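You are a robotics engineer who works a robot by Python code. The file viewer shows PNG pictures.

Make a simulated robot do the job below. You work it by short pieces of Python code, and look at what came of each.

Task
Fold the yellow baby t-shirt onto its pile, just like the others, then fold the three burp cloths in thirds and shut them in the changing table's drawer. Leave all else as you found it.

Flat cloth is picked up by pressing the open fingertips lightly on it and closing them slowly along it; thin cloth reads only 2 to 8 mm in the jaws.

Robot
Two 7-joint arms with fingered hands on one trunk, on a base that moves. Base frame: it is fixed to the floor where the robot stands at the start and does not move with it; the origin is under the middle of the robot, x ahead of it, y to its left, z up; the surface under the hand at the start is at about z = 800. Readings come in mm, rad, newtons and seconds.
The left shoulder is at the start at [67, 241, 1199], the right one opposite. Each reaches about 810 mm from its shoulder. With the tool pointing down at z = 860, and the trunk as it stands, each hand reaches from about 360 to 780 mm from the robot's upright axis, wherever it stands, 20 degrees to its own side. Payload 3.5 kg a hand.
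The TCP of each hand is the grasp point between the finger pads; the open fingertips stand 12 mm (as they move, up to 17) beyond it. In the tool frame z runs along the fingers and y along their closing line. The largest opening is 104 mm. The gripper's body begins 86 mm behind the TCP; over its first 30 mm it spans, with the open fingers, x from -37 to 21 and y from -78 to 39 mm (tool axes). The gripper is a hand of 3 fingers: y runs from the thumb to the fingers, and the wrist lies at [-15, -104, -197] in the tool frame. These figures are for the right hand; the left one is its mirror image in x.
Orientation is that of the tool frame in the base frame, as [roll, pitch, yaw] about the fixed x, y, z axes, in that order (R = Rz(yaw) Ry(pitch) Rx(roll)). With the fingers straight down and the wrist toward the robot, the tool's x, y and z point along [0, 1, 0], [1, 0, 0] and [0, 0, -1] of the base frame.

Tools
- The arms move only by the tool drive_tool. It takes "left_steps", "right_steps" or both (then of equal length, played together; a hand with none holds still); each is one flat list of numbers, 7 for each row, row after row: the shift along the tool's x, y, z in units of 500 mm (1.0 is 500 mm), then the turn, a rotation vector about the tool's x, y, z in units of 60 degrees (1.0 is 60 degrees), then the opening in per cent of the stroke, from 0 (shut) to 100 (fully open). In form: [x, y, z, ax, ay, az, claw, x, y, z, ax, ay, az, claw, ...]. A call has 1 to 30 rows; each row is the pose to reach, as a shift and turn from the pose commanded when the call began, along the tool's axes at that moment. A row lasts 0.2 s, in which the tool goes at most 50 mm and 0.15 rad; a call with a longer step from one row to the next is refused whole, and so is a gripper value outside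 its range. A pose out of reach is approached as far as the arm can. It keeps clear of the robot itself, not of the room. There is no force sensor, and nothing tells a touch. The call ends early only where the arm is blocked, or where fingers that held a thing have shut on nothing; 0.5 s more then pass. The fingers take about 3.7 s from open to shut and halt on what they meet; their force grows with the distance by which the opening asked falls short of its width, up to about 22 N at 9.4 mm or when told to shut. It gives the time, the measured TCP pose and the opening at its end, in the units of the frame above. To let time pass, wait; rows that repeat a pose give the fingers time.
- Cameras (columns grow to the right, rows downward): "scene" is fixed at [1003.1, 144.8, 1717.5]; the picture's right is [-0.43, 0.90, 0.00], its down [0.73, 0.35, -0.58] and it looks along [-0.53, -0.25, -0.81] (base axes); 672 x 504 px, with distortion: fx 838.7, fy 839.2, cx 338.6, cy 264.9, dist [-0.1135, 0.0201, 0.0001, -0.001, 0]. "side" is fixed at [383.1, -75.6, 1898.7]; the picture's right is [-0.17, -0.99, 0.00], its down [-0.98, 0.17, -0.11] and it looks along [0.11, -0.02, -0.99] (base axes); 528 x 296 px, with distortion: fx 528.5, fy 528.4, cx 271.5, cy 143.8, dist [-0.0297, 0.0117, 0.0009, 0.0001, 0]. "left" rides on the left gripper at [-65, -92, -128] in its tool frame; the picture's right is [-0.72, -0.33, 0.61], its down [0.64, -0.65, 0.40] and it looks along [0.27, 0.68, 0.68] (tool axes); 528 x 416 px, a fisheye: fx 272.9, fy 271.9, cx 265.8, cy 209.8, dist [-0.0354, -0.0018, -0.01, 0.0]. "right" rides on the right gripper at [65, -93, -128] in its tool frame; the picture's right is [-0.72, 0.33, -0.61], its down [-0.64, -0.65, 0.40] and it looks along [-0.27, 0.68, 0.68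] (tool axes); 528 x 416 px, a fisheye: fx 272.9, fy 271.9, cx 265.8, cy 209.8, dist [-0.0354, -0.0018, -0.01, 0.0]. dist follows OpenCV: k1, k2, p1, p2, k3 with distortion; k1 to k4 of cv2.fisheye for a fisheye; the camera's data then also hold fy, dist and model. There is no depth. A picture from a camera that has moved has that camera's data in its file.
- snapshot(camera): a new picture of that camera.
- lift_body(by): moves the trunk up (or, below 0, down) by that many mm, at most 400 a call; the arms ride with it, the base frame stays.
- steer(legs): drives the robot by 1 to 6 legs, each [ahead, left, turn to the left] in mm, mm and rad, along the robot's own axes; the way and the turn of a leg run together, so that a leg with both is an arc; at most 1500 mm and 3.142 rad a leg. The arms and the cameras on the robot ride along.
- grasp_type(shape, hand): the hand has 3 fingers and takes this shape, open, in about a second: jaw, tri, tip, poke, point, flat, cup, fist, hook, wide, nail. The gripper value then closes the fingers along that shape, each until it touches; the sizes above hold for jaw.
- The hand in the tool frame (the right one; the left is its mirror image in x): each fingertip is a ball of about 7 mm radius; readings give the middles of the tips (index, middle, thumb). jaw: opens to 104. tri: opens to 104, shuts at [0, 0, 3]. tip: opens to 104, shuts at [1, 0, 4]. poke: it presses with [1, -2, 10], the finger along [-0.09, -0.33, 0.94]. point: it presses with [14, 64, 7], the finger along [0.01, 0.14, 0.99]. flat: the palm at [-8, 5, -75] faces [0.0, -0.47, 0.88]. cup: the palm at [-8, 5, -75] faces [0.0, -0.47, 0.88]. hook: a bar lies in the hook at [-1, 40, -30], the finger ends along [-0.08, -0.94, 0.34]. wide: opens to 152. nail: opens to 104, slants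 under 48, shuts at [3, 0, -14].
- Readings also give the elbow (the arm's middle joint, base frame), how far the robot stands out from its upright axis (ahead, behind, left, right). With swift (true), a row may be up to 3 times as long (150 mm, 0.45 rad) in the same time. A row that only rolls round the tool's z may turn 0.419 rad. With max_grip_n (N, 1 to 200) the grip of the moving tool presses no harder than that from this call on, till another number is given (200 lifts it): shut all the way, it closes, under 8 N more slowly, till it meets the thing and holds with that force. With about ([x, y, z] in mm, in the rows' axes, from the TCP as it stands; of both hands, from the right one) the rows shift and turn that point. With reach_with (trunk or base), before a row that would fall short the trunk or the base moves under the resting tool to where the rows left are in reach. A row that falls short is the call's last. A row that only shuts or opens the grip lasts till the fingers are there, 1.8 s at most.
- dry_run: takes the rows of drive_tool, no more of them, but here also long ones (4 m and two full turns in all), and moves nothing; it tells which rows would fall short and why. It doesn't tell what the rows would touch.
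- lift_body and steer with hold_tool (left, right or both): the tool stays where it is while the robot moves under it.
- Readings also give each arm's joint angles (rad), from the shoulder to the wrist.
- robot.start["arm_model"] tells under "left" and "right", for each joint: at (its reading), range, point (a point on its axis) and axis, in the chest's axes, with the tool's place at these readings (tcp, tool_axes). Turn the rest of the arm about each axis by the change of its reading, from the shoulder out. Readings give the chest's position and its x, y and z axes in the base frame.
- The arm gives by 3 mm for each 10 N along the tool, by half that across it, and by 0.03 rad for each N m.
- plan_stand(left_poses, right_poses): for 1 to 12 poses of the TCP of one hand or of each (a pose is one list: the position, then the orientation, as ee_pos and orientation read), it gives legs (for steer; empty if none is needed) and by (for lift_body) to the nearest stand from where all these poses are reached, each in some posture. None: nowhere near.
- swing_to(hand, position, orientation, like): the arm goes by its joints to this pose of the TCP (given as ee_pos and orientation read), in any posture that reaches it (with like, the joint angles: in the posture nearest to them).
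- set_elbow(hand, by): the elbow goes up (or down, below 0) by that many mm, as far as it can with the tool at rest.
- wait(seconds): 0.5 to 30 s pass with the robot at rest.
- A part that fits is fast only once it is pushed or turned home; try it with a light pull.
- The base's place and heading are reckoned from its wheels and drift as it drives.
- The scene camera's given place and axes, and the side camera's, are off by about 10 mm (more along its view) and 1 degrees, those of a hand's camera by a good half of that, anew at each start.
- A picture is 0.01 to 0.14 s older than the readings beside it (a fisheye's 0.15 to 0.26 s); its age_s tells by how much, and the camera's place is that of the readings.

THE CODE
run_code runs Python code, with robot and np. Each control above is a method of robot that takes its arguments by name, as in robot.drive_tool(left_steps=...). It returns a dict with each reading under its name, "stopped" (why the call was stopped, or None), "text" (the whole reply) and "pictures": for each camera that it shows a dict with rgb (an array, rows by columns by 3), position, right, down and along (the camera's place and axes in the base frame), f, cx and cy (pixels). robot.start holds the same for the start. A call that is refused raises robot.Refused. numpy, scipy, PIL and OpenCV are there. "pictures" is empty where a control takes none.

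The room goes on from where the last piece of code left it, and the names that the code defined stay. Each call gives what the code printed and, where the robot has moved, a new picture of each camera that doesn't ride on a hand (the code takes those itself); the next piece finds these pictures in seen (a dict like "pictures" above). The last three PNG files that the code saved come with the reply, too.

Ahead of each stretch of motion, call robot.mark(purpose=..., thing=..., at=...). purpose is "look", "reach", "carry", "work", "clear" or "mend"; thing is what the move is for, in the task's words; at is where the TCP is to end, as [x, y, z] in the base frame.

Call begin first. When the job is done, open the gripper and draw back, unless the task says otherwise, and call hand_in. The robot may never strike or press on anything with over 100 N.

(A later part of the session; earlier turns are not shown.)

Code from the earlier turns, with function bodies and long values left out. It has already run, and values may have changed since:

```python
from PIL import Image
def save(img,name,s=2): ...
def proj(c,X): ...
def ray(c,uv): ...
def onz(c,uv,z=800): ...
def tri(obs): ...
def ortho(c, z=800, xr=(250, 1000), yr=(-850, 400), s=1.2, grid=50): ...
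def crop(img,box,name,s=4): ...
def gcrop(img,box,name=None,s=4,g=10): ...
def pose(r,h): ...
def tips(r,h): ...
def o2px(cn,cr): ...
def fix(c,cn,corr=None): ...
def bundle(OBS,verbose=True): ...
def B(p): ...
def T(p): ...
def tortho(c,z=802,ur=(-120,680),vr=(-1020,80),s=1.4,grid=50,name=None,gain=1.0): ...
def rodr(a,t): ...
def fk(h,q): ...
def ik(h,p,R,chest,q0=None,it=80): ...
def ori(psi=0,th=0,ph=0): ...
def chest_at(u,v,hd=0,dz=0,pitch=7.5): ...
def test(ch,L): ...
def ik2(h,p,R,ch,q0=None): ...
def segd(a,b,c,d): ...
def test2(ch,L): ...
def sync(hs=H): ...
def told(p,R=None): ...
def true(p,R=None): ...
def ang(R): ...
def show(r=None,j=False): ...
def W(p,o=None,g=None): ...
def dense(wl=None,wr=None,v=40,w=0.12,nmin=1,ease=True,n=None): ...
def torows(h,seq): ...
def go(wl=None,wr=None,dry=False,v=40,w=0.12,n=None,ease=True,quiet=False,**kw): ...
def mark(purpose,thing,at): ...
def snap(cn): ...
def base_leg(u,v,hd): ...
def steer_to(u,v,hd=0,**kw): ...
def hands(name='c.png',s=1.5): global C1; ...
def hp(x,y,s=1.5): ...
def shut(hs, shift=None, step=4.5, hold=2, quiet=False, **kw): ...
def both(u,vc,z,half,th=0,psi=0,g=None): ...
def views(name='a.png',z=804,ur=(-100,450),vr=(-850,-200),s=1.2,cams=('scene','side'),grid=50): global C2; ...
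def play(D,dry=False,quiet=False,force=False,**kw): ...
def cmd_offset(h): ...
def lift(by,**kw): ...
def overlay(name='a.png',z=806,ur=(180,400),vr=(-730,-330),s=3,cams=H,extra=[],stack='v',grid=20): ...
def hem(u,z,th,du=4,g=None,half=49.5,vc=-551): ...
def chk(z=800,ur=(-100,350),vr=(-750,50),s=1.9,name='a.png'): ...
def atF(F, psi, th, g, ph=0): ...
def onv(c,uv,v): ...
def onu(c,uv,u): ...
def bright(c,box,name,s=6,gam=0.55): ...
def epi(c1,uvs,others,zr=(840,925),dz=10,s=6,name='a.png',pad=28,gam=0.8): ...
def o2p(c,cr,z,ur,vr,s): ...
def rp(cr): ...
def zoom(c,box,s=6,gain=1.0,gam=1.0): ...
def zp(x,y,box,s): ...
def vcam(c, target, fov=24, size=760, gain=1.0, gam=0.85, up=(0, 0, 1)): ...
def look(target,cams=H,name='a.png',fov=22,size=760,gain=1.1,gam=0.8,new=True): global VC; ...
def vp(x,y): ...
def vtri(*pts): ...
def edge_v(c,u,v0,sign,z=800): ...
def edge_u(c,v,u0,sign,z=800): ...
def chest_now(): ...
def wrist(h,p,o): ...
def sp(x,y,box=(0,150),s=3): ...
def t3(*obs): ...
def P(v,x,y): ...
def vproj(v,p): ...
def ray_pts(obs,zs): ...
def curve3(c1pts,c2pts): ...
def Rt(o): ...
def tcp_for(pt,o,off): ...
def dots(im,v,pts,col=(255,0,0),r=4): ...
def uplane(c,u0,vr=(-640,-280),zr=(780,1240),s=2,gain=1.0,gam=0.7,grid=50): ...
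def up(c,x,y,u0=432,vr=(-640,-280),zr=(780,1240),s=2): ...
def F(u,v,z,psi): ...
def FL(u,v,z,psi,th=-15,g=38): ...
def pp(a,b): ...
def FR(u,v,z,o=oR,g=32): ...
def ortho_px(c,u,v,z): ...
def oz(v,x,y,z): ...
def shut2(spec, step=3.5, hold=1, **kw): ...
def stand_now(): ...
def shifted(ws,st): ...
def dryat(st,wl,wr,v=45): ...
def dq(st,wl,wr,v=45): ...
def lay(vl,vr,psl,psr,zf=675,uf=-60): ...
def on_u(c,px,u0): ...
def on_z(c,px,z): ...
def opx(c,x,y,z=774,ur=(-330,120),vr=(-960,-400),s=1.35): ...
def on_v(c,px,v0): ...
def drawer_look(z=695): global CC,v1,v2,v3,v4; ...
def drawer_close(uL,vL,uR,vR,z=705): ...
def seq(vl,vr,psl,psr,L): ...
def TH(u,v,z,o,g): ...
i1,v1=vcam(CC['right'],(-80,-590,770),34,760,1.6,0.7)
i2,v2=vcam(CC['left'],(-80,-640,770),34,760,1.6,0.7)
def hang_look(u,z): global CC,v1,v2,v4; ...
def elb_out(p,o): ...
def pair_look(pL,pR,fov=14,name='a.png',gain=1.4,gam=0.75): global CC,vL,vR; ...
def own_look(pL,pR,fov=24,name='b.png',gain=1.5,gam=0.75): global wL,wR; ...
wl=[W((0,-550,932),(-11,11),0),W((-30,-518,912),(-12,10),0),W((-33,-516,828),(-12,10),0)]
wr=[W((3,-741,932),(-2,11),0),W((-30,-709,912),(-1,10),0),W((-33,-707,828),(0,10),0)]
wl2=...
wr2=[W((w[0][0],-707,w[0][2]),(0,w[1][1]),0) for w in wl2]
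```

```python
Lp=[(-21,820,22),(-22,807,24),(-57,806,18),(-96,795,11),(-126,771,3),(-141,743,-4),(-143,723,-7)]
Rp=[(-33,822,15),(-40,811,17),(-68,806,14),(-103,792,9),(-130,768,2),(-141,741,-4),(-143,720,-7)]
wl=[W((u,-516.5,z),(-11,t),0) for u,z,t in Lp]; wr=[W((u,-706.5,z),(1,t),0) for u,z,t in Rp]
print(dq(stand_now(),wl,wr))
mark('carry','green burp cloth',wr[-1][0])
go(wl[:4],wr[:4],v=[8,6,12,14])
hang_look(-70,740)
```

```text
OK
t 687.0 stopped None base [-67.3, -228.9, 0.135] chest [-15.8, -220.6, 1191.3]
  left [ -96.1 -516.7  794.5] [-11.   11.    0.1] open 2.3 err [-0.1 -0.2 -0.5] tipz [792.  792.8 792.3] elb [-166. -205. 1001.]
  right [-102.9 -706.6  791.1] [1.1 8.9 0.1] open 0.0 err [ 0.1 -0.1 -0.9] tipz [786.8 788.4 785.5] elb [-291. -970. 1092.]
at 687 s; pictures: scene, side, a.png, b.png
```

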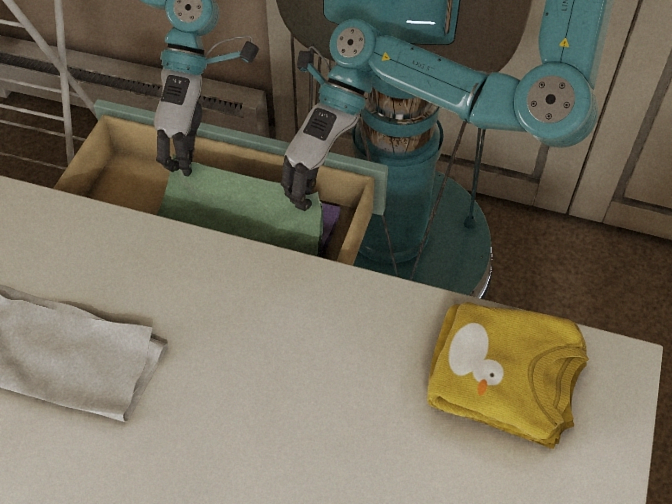

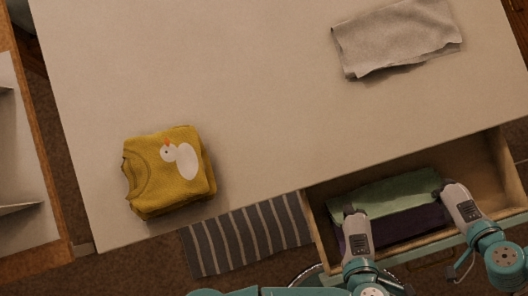

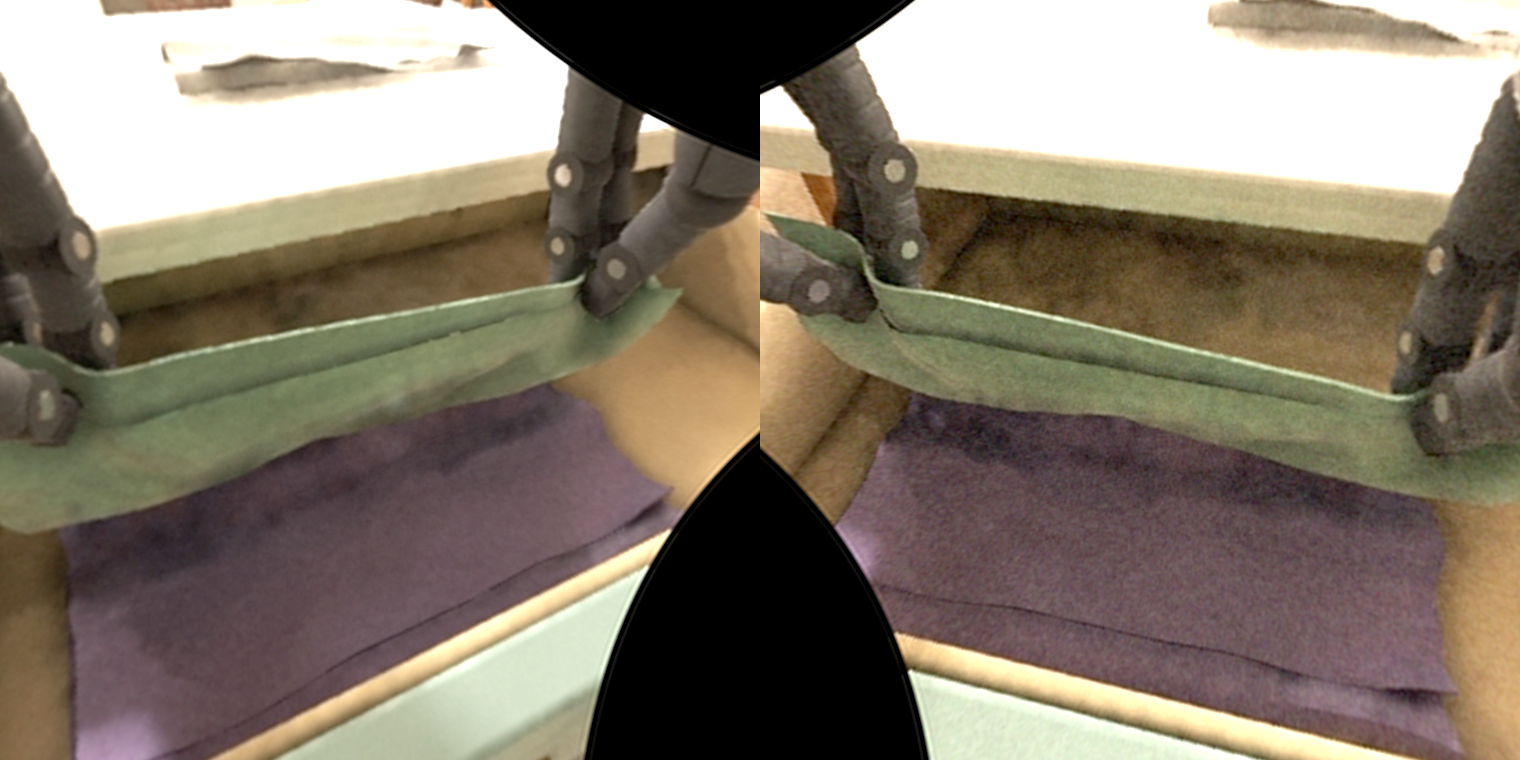

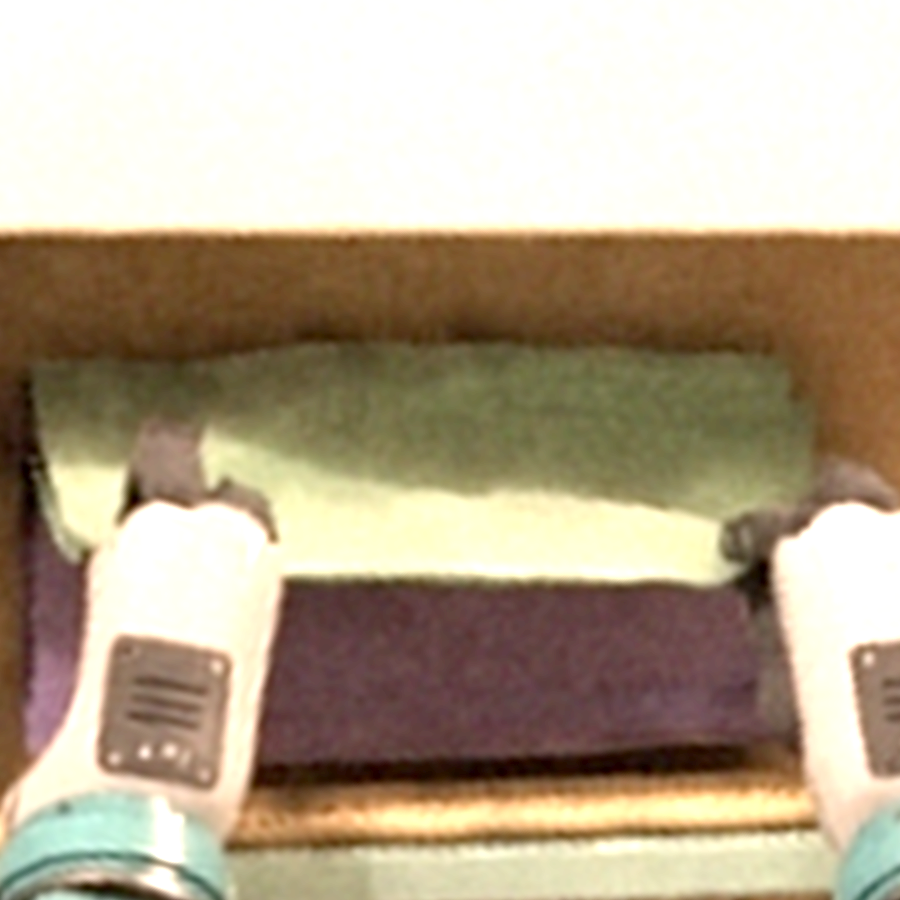

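```python
go(wl[4:],wr[4:],v=[12,10,8])
drawer_close(-143,-517,-143,-706,z=715)
```

```text
t 689.6 stopped None base [-67.3, -228.9, 0.135] chest [-15.8, -220.4, 1191.2]
  left [-142.5 -517.   722.5] [-10.9  -7.1   0.2] open 2.3 err [ 0.5 -0.5 -0.5] tipz [717.7 718.3 722.3] elb [-183. -215.  980.]
  right [-143.2 -706.1  719.5] [ 1.1 -7.   0.1] open 0.0 err [-0.2  0.4 -0.5] tipz [714.4 716.6 715.6] elb [-275. -955. 1075.]
at 690 s; pictures: scene, side, c.png, a.png, b.png
```

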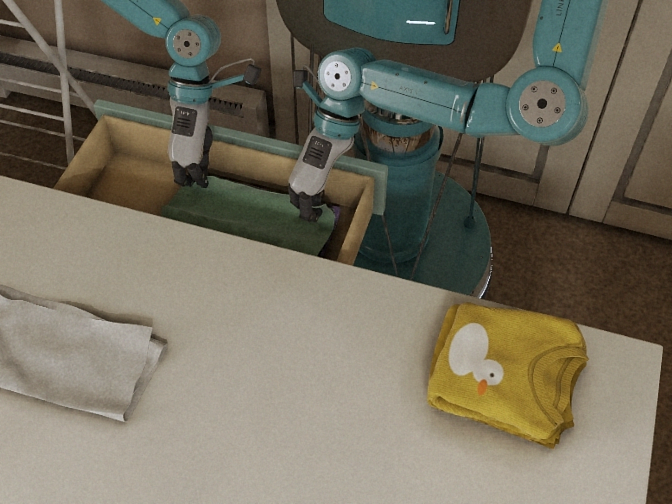

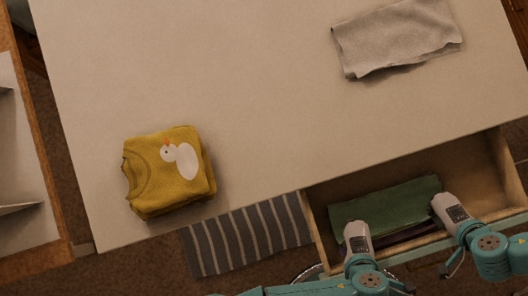

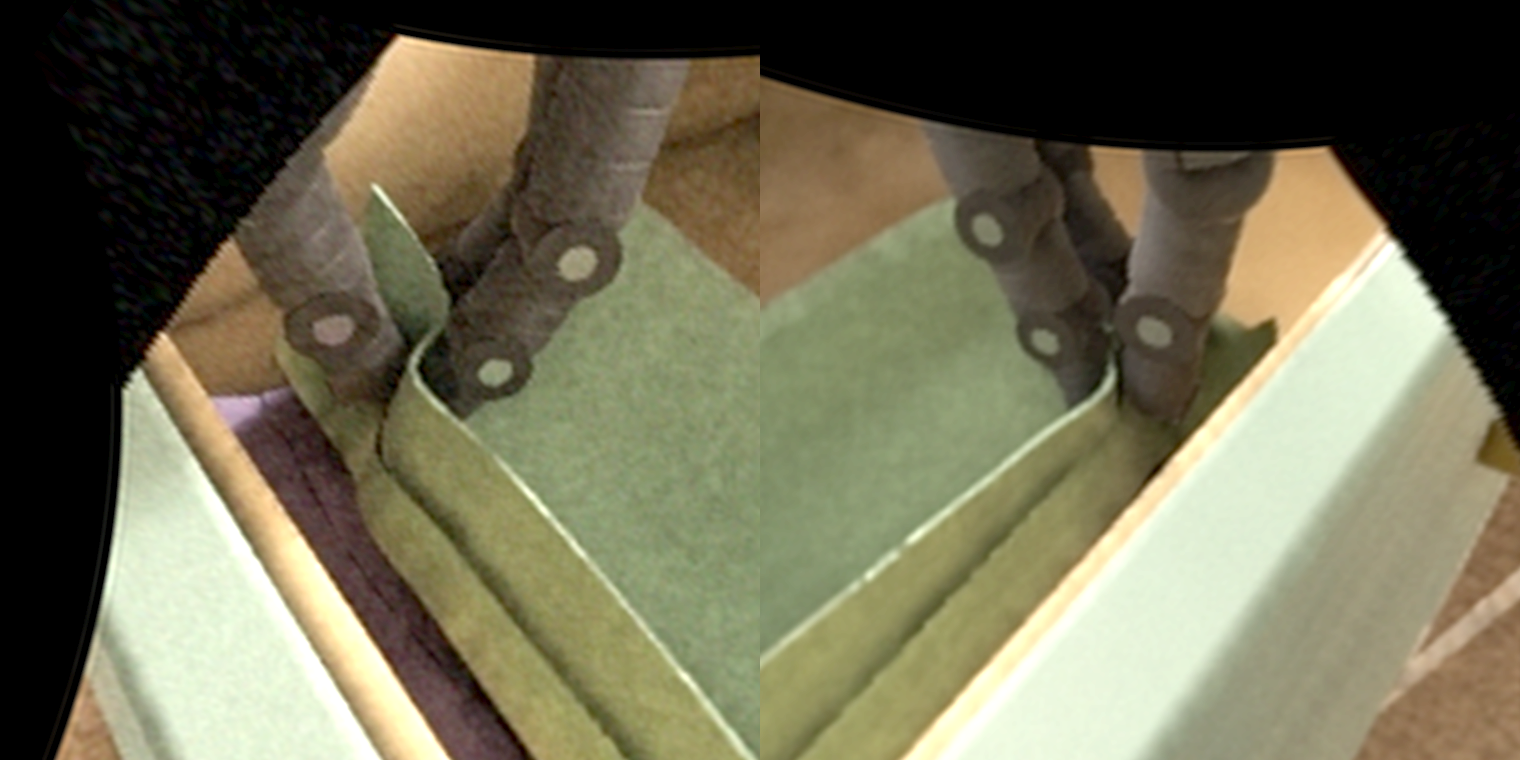

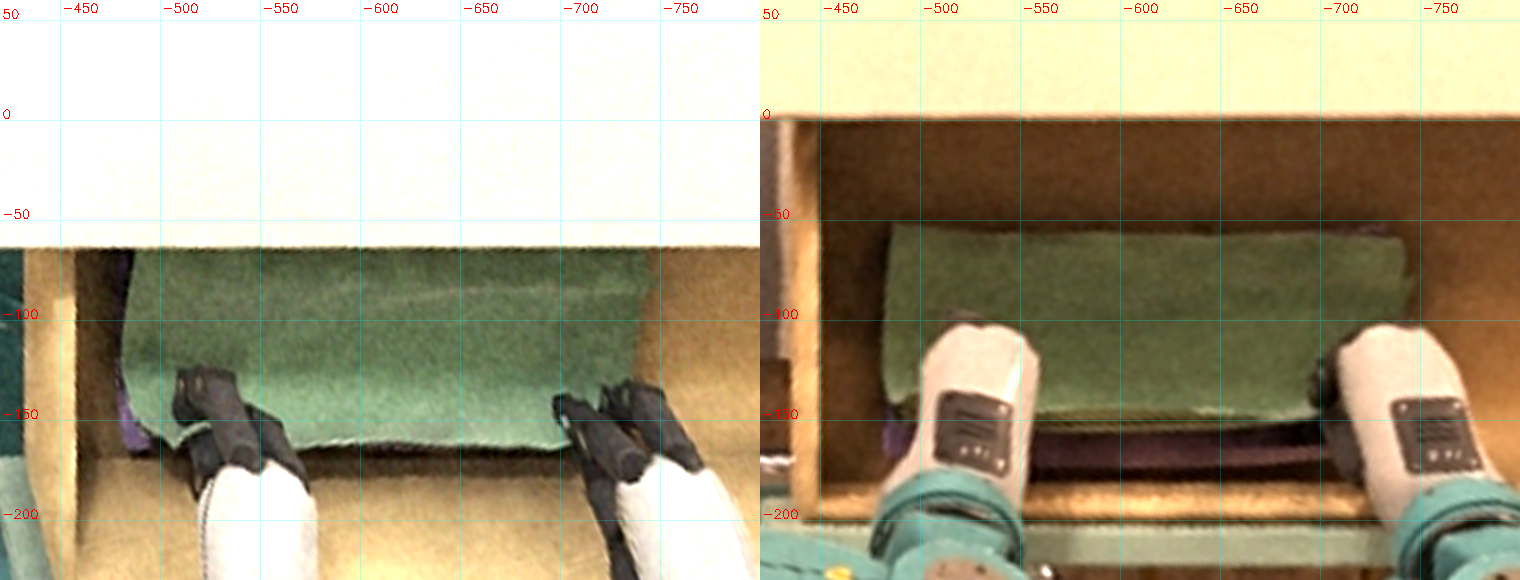

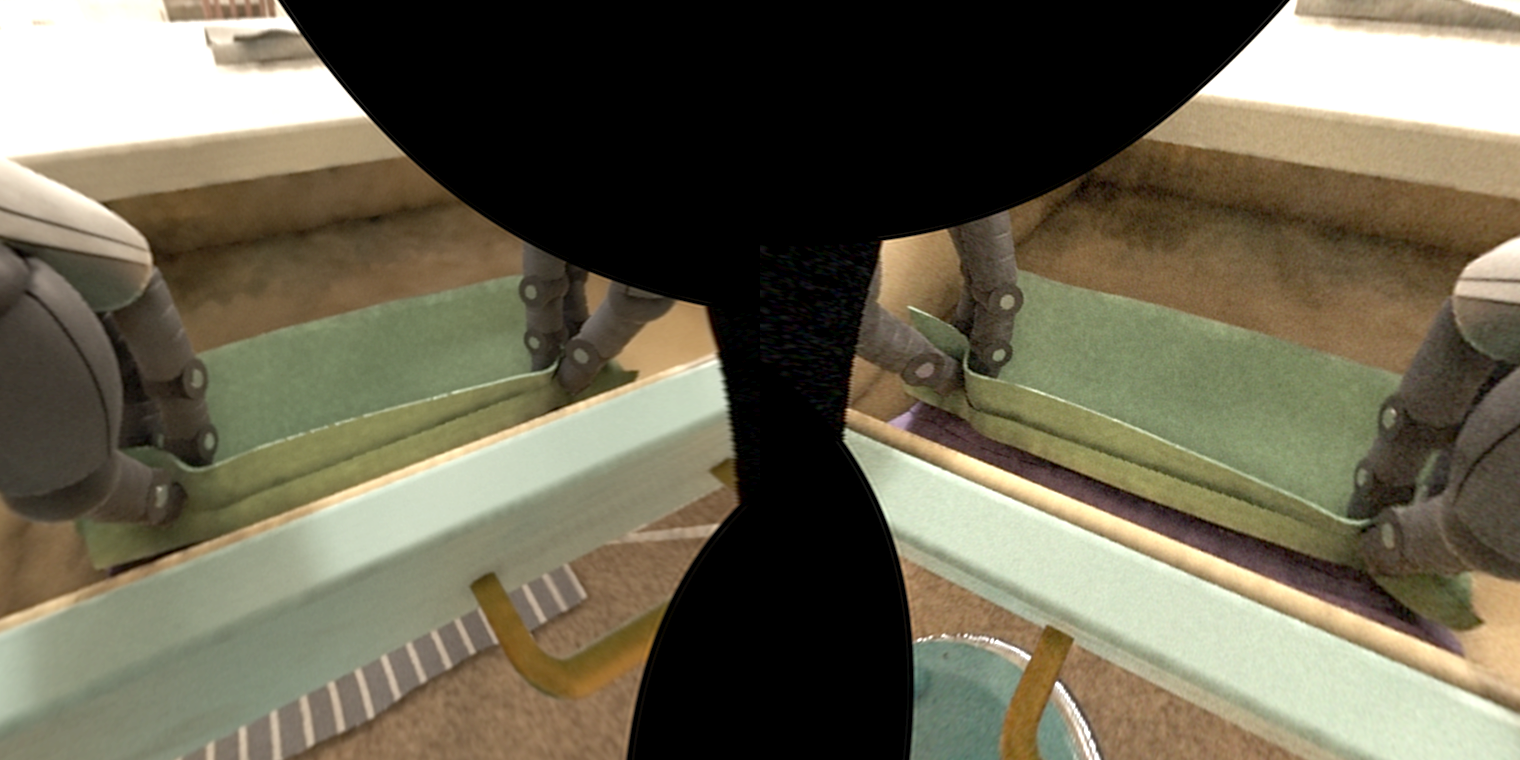

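```python
mark('clear','green burp cloth',(-138,-706.5,752))
go([W((-143,-516.5,723),(-11,-7),13)],[W((-143,-706.5,720),(1,-7),13)],n=1,quiet=True)
go([W((-141,-516.5,730),(-11,-8),26),W((-138,-516.5,752),(-11,-9),42)],[W((-141,-706.5,727),(1,-8),26),W((-138,-706.5,750),(1,-9),42)],v=[3,7])
drawer_close(-143,-517,-143,-706,z=725)
```

```text
t 692.8 stopped None base [-67.3, -228.9, 0.135] chest [-15.6, -220.5, 1190.4]
  left [-137.3 -516.8  751.8] [-10.9  -8.7  -0.1] open 40.2 err [ 0.7 -0.3 -0.2] tipz [743.2 743.9 753.7] elb [-174. -211.  990.]
  right [-137.6 -706.6  749.7] [ 1.1 -8.7  0.1] open 41.9 err [ 0.4 -0.1 -0.3] tipz [741.1 742.1 751.4] elb [-272. -961. 1094.]
at 693 s; pictures: scene, side, c.png, a.png, b.png
```

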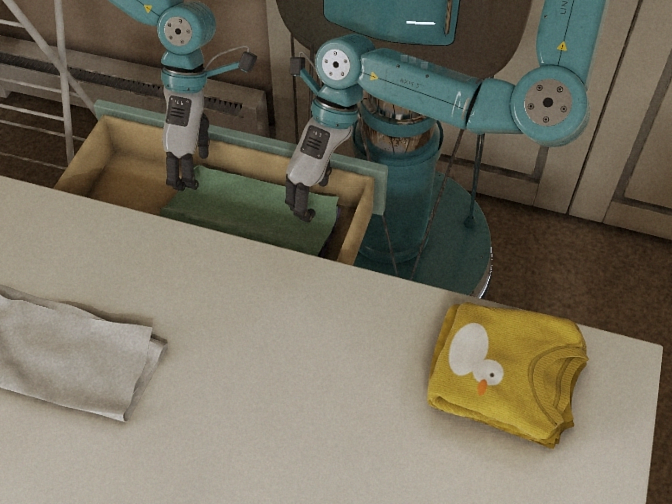

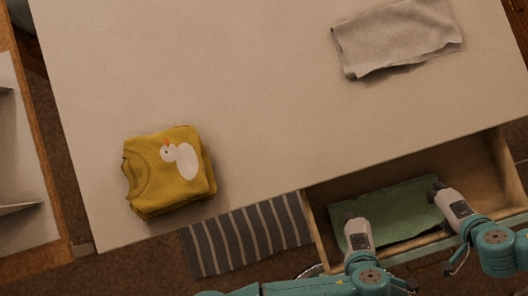

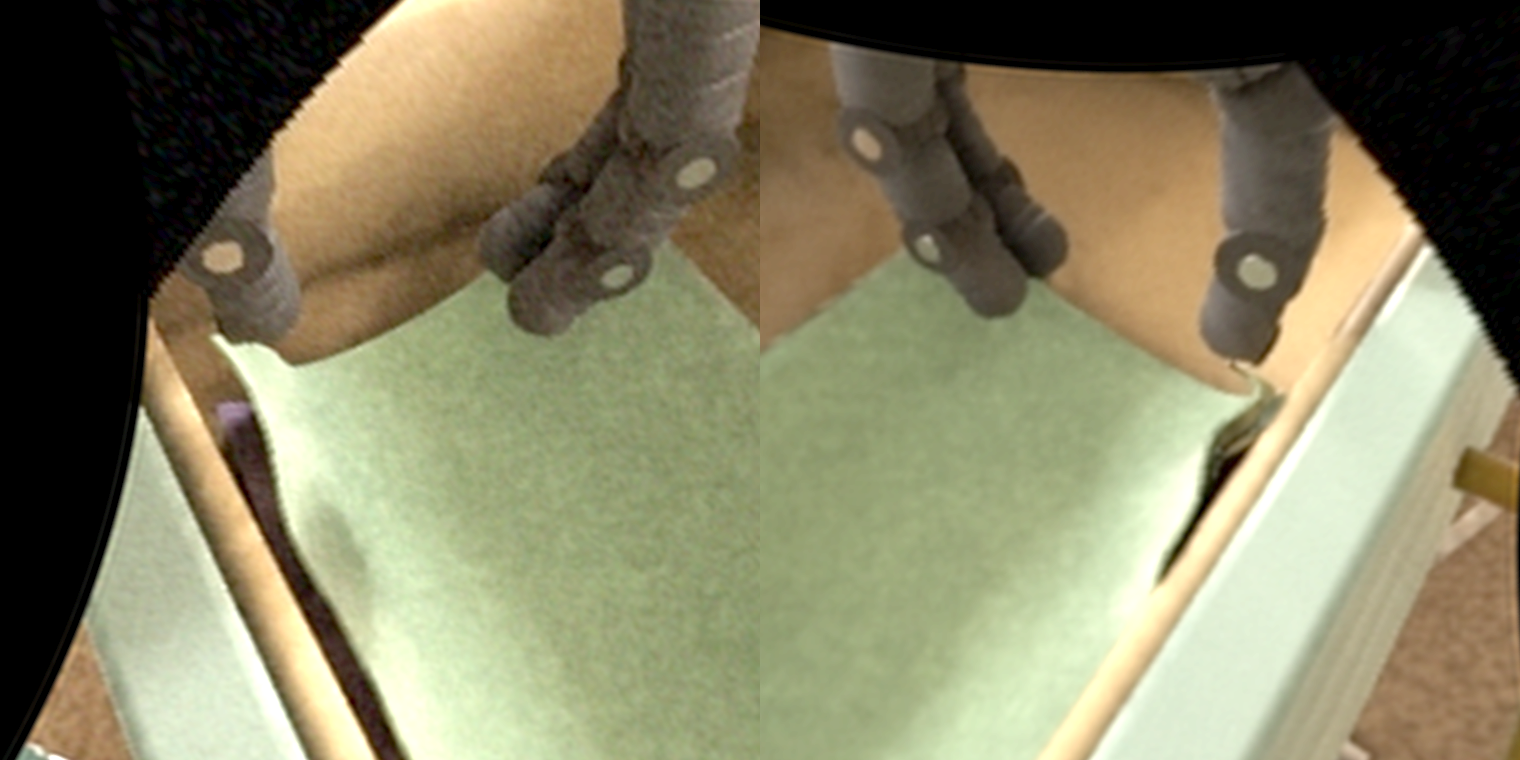

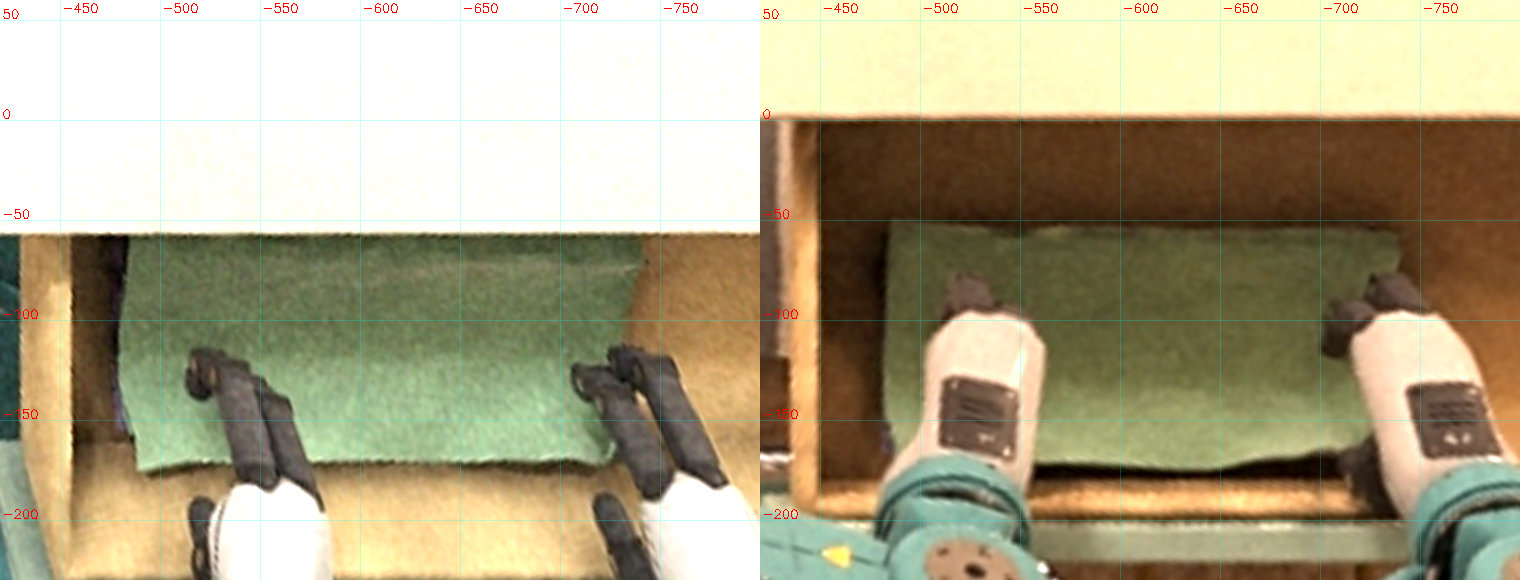

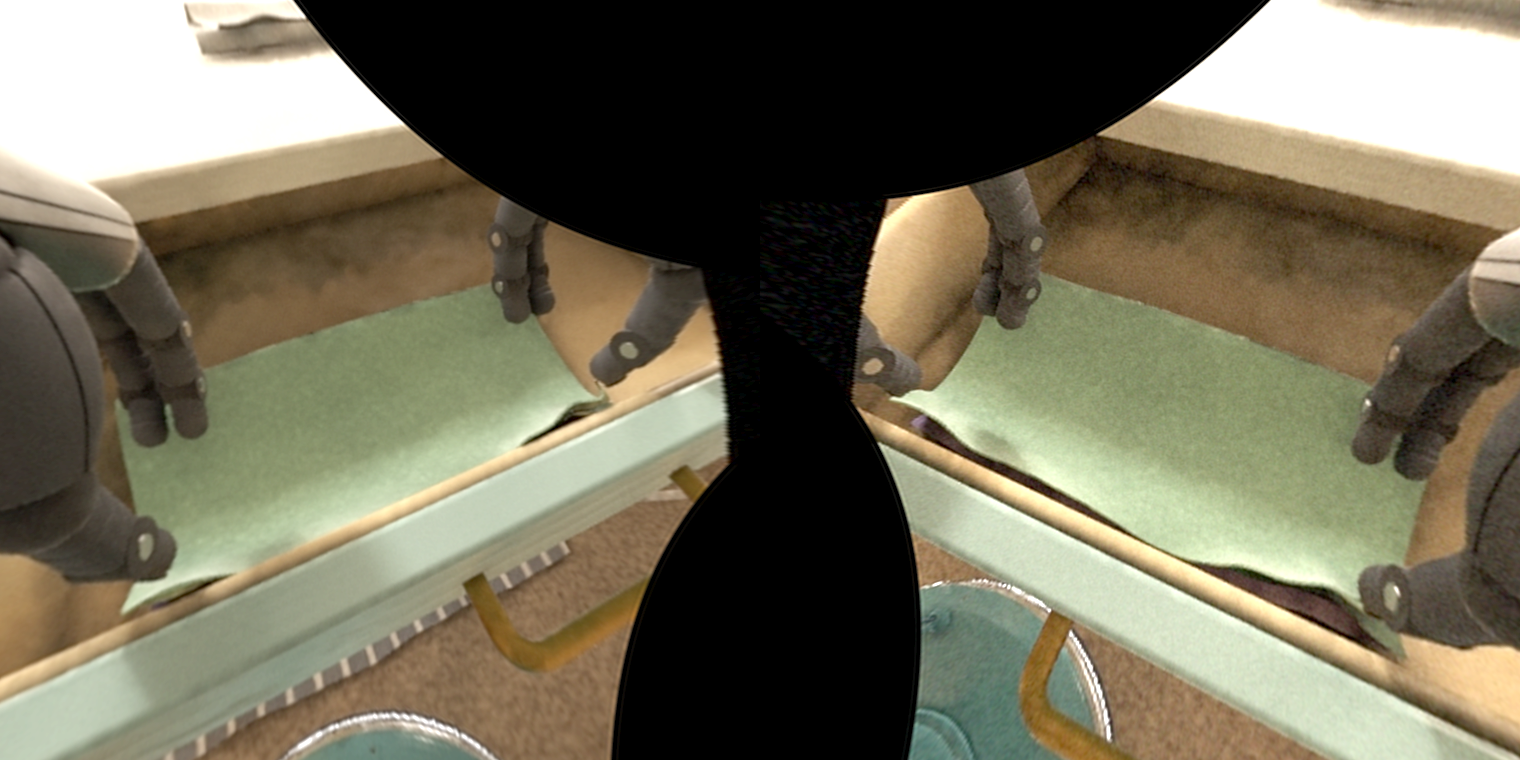

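```python
wl=[W((-120,-516,810),(-11,-4),42),W((-70,-518,858),(-10,6),42),W((-10,-520,868),(-9,14),42)]
wr=[W((-120,-707,810),(1,-4),46),W((-20,-712,868),(0,0),56),W((236,-728,850),(0,1),70)]
wr2=[W((240,-728,813.5),(0,0),70),W((112,-675,813.5),(0,0),70)]
print([elb_out(w[0],w[1]) for w in wr+wr2])
print(dq(stand_now(),wl,wr)); print(dq(stand_now(),None,wr+wr2))
views('a.png',z=810,ur=(100,380),vr=(-920,-540),s=2)
```

```text
[array([-301., -975., 1096.]), array([-259., -965., 1125.]), array([-131., -820., 1115.]), array([-126., -791., 1097.]), array([-177., -884., 1091.])]
OK
OK
at 693 s; pictures: scene, side, a.png
```

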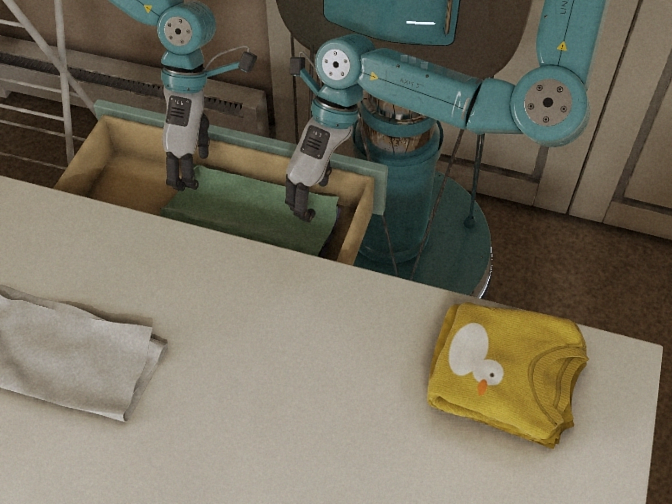

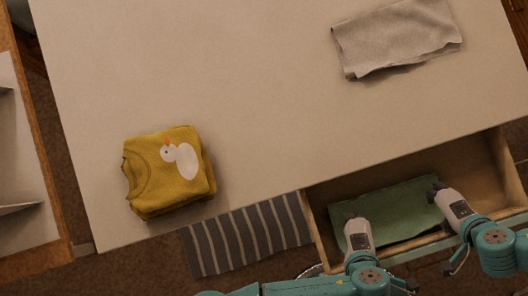

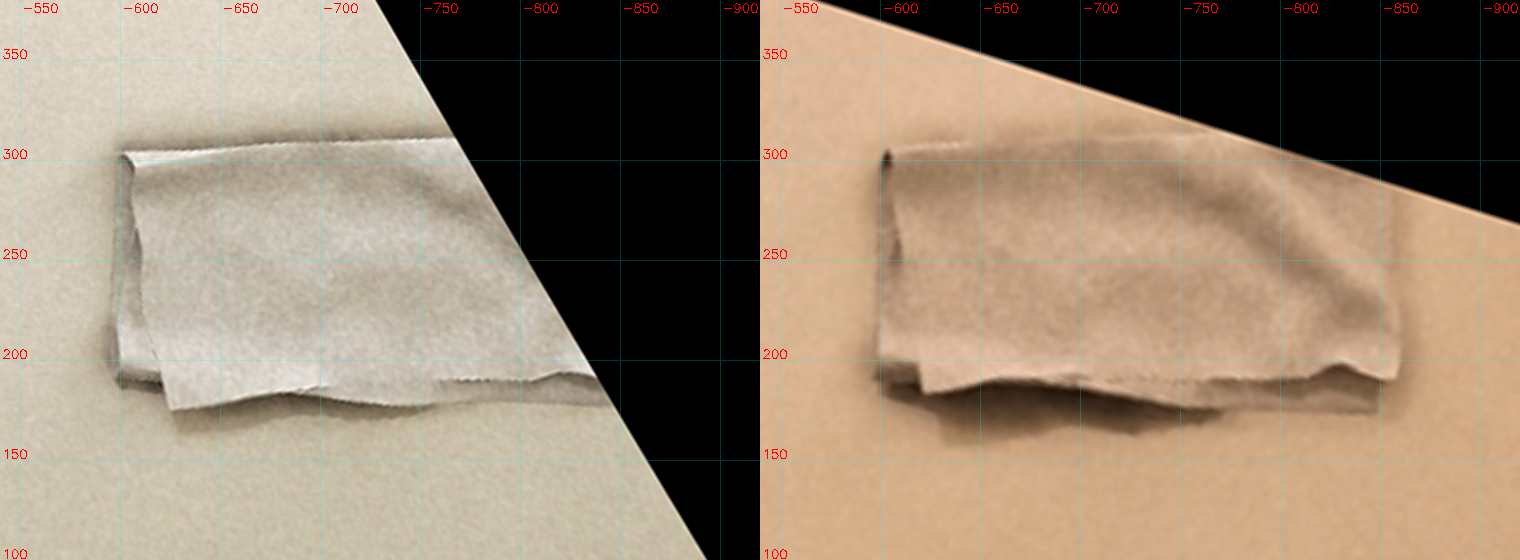

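```python
mark('reach','grey burp cloth',(236,-728,850))
go(wl,wr,v=[20,30,40])
CC={c:snap(c) for c in ['left','right']}
a,vL=vcam(CC['left'],(220,-728,810),22,760,1.1,0.8); b,vR=vcam(CC['right'],(230,-728,810),46,760,1.1,0.8)
Image.fromarray(np.hstack([a,b])).save('b.png')
views('a.png',z=715,ur=(-230,60),vr=(-800,-420),s=2)
```

```text
t 696.5 stopped None base [-67.3, -228.9, 0.135] chest [-15.9, -220.4, 1190.9]
  left [  -9.3 -519.9  867.9] [-9.  14.  -0.1] open 40.5 err [ 0.7  0.1 -0.1] tipz [870.5 871.  858.4] elb [-134. -203. 1050.]
  right [ 236.4 -728.   850. ] [0.2 1.  0.1] open 68.8 err [ 0.4 -0.   0. ] tipz [846.8 847.2 846.4] elb [-130. -819. 1124.]
at 696 s; pictures: scene, side, b.png, a.png
```

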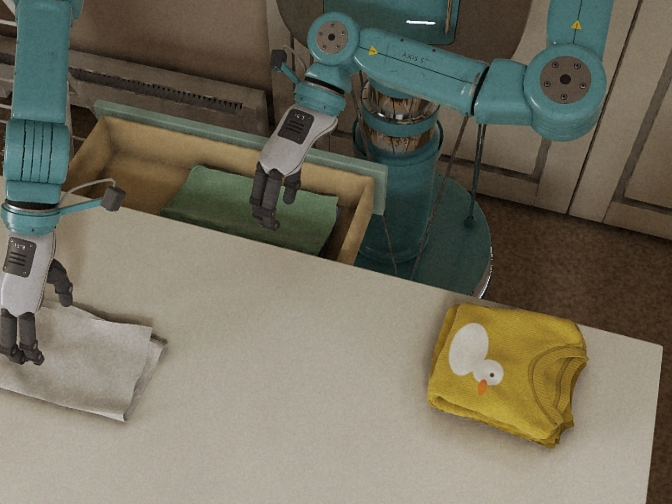

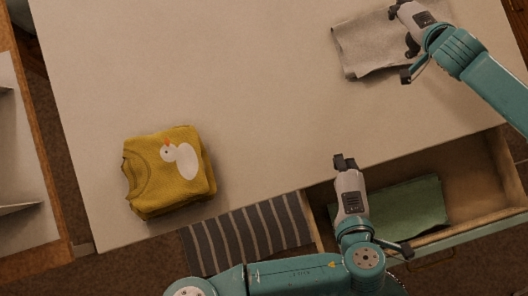

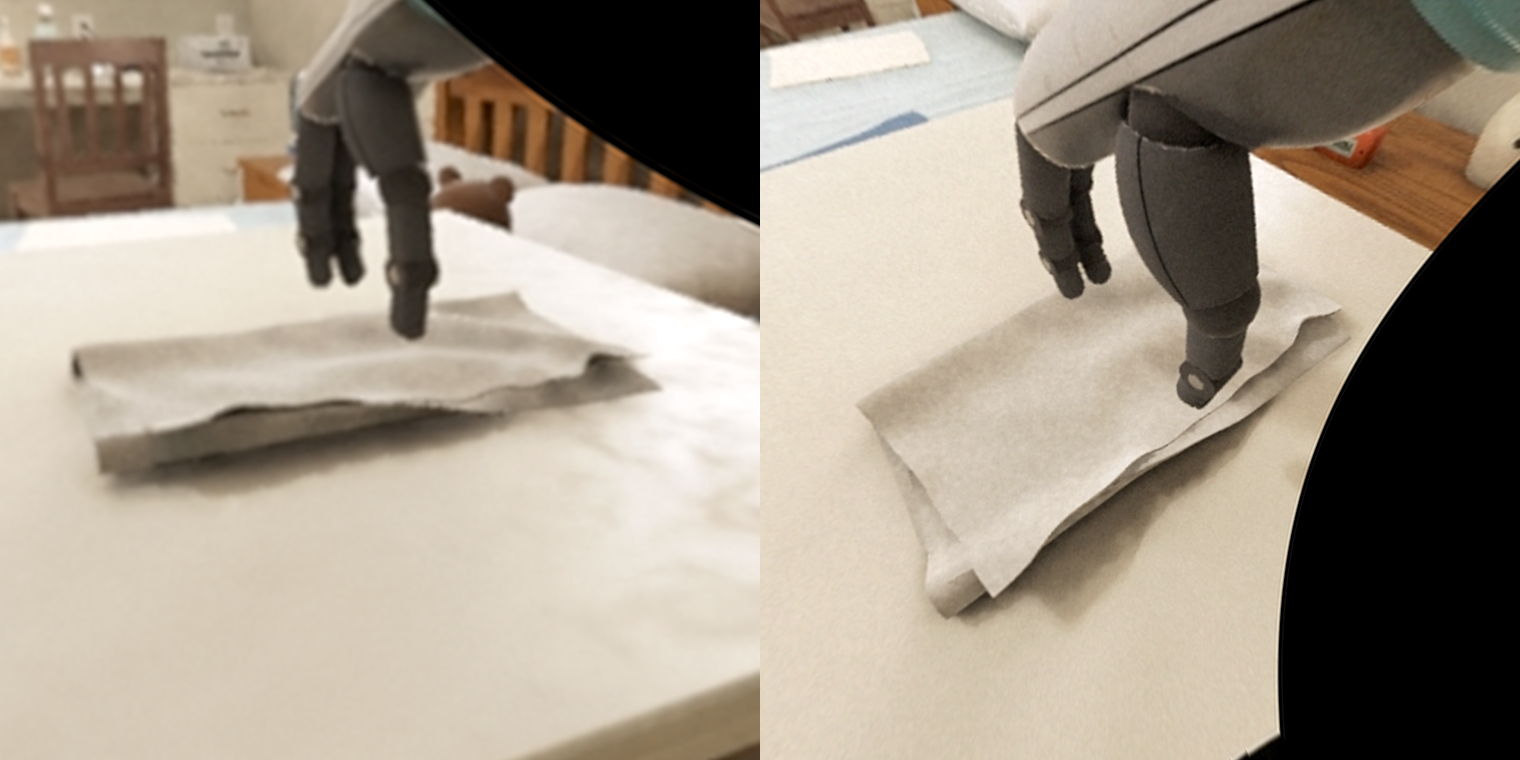

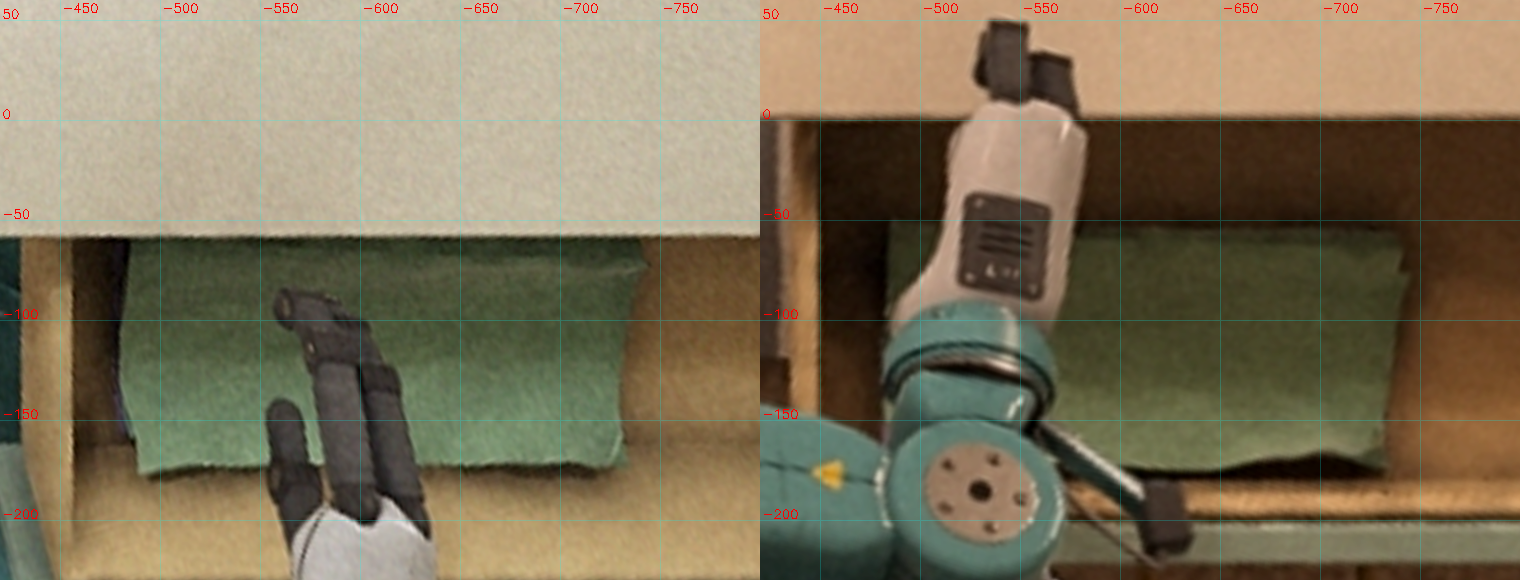

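```python
wr=[W((243,-728,828),(0,0.5),58),W((243,-728,813.5),(0,0),58)]
wr2=[W((173,-715,813.5),(1,0),58)]
wr3=[W((37,-690,813.5),(3,0),58)]
print(dq(stand_now(),None,wr+wr2+wr3), elb_out(wr3[0][0],wr3[0][1]))
mark('reach','grey burp cloth',wr[-1][0])
go(None,wr,v=[10,6])
mark('work','grey burp cloth',wr3[-1][0])
go(None,wr2,v=10)
CC={c:snap(c) for c in ['left','right']}
a,vL=vcam(CC['left'],(160,-715,810),26,760,1.1,0.8); b,vR=vcam(CC['right'],(165,-715,810),46,760,1.1,0.8)
Image.fromarray(np.hstack([a,b])).save('b.png')
views('a.png',z=810,ur=(50,330),vr=(-920,-540),s=2)
```

```text
OK [-221. -928. 1093.]
t 697.9 stopped None base [-67.3, -228.9, 0.135] chest [-15.8, -220.3, 1190.9]
  left [  -9.2 -519.8  867.9] [-9.  14.  -0.1] open 40.5 err [ 0.8  0.2 -0.1] tipz [870.5 871.  858.4] elb [-133. -203. 1050.]
  right [ 243.3 -727.8  814.5] [ 0.2  0.  -0.1] open 57.7 err [0.3 0.2 1. ] tipz [810.7 810.4 812. ] elb [-123. -785. 1100.]
t 700.2 stopped None base [-67.3, -228.9, 0.135] chest [-16.1, -220.4, 1191.6]
  left [  -9.3 -519.8  867.9] [-9.  14.  -0.1] open 40.5 err [ 0.7  0.2 -0.1] tipz [870.5 871.  858.4] elb [-134. -203. 1050.]
  right [ 173.4 -714.9  814.7] [1.1 0.1 0. ] open 59.8 err [0.4 0.1 1.2] tipz [811.  810.7 810. ] elb [-155. -863. 1116.]
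at 700 s; pictures: scene, side, b.png, a.png
```

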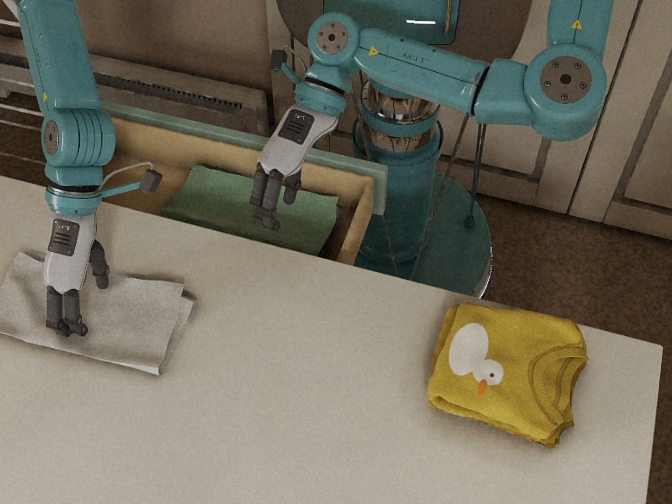

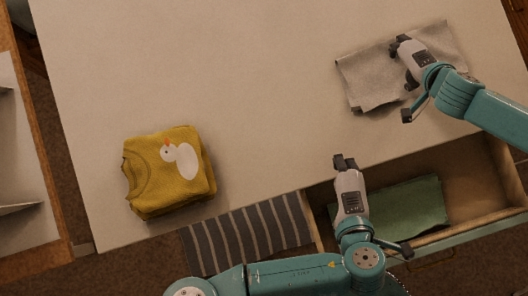

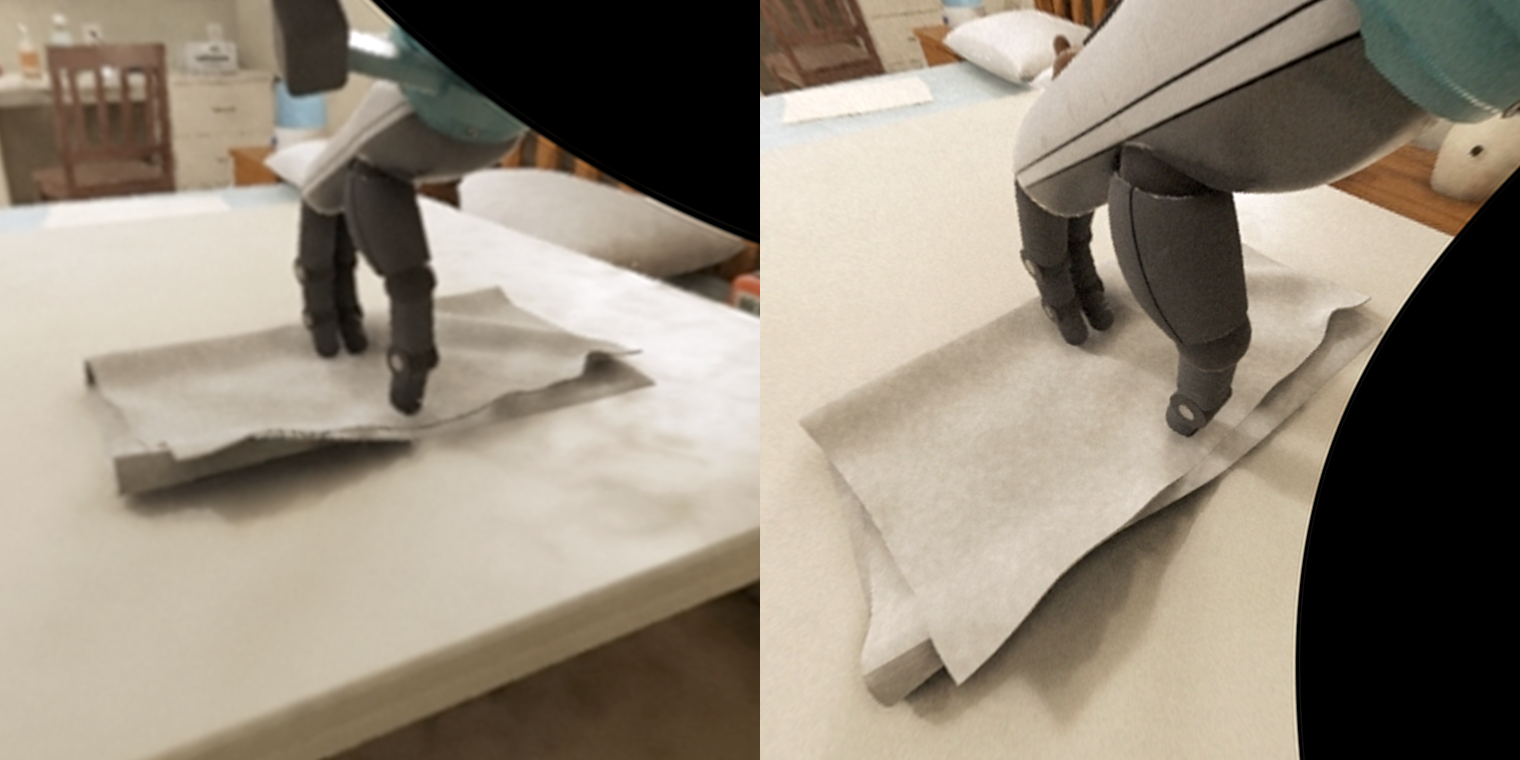

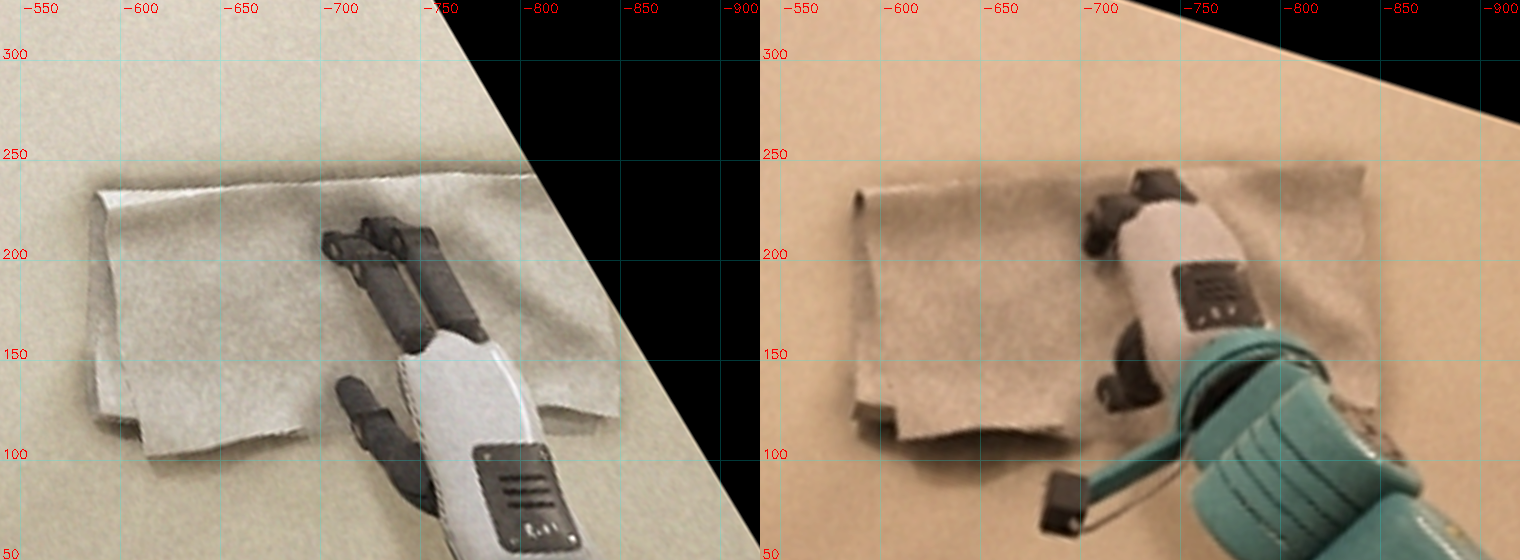

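```python
wr3=[W((32,-690,813.5),(1.5,0),58)]
go(None,wr3,v=14)
CC={c:snap(c) for c in ['left','right']}
a,vL=vcam(CC['left'],(10,-690,805),44,760,1.1,0.8); b,vR=vcam(CC['right'],(20,-690,805),50,760,1.1,0.8)
Image.fromarray(np.hstack([a,b])).save('b.png')
views('a.png',z=808,ur=(-90,190),vr=(-890,-510),s=2)
```

```text
t 703.1 stopped None base [-67.3, -228.9, 0.135] chest [-15.8, -220.4, 1190.6]
  left [  -9.3 -519.9  867.9] [-9.  14.  -0.1] open 40.5 err [ 0.7  0.1 -0.1] tipz [870.5 871.  858.4] elb [-133. -203. 1050.]
  right [  32.8 -690.3  814.1] [1.6 0.4 0. ] open 59.3 err [ 0.8 -0.3  0.6] tipz [810.5 810.2 809.3] elb [-212. -928. 1113.]
at 704 s; pictures: scene, side, b.png, a.png
```

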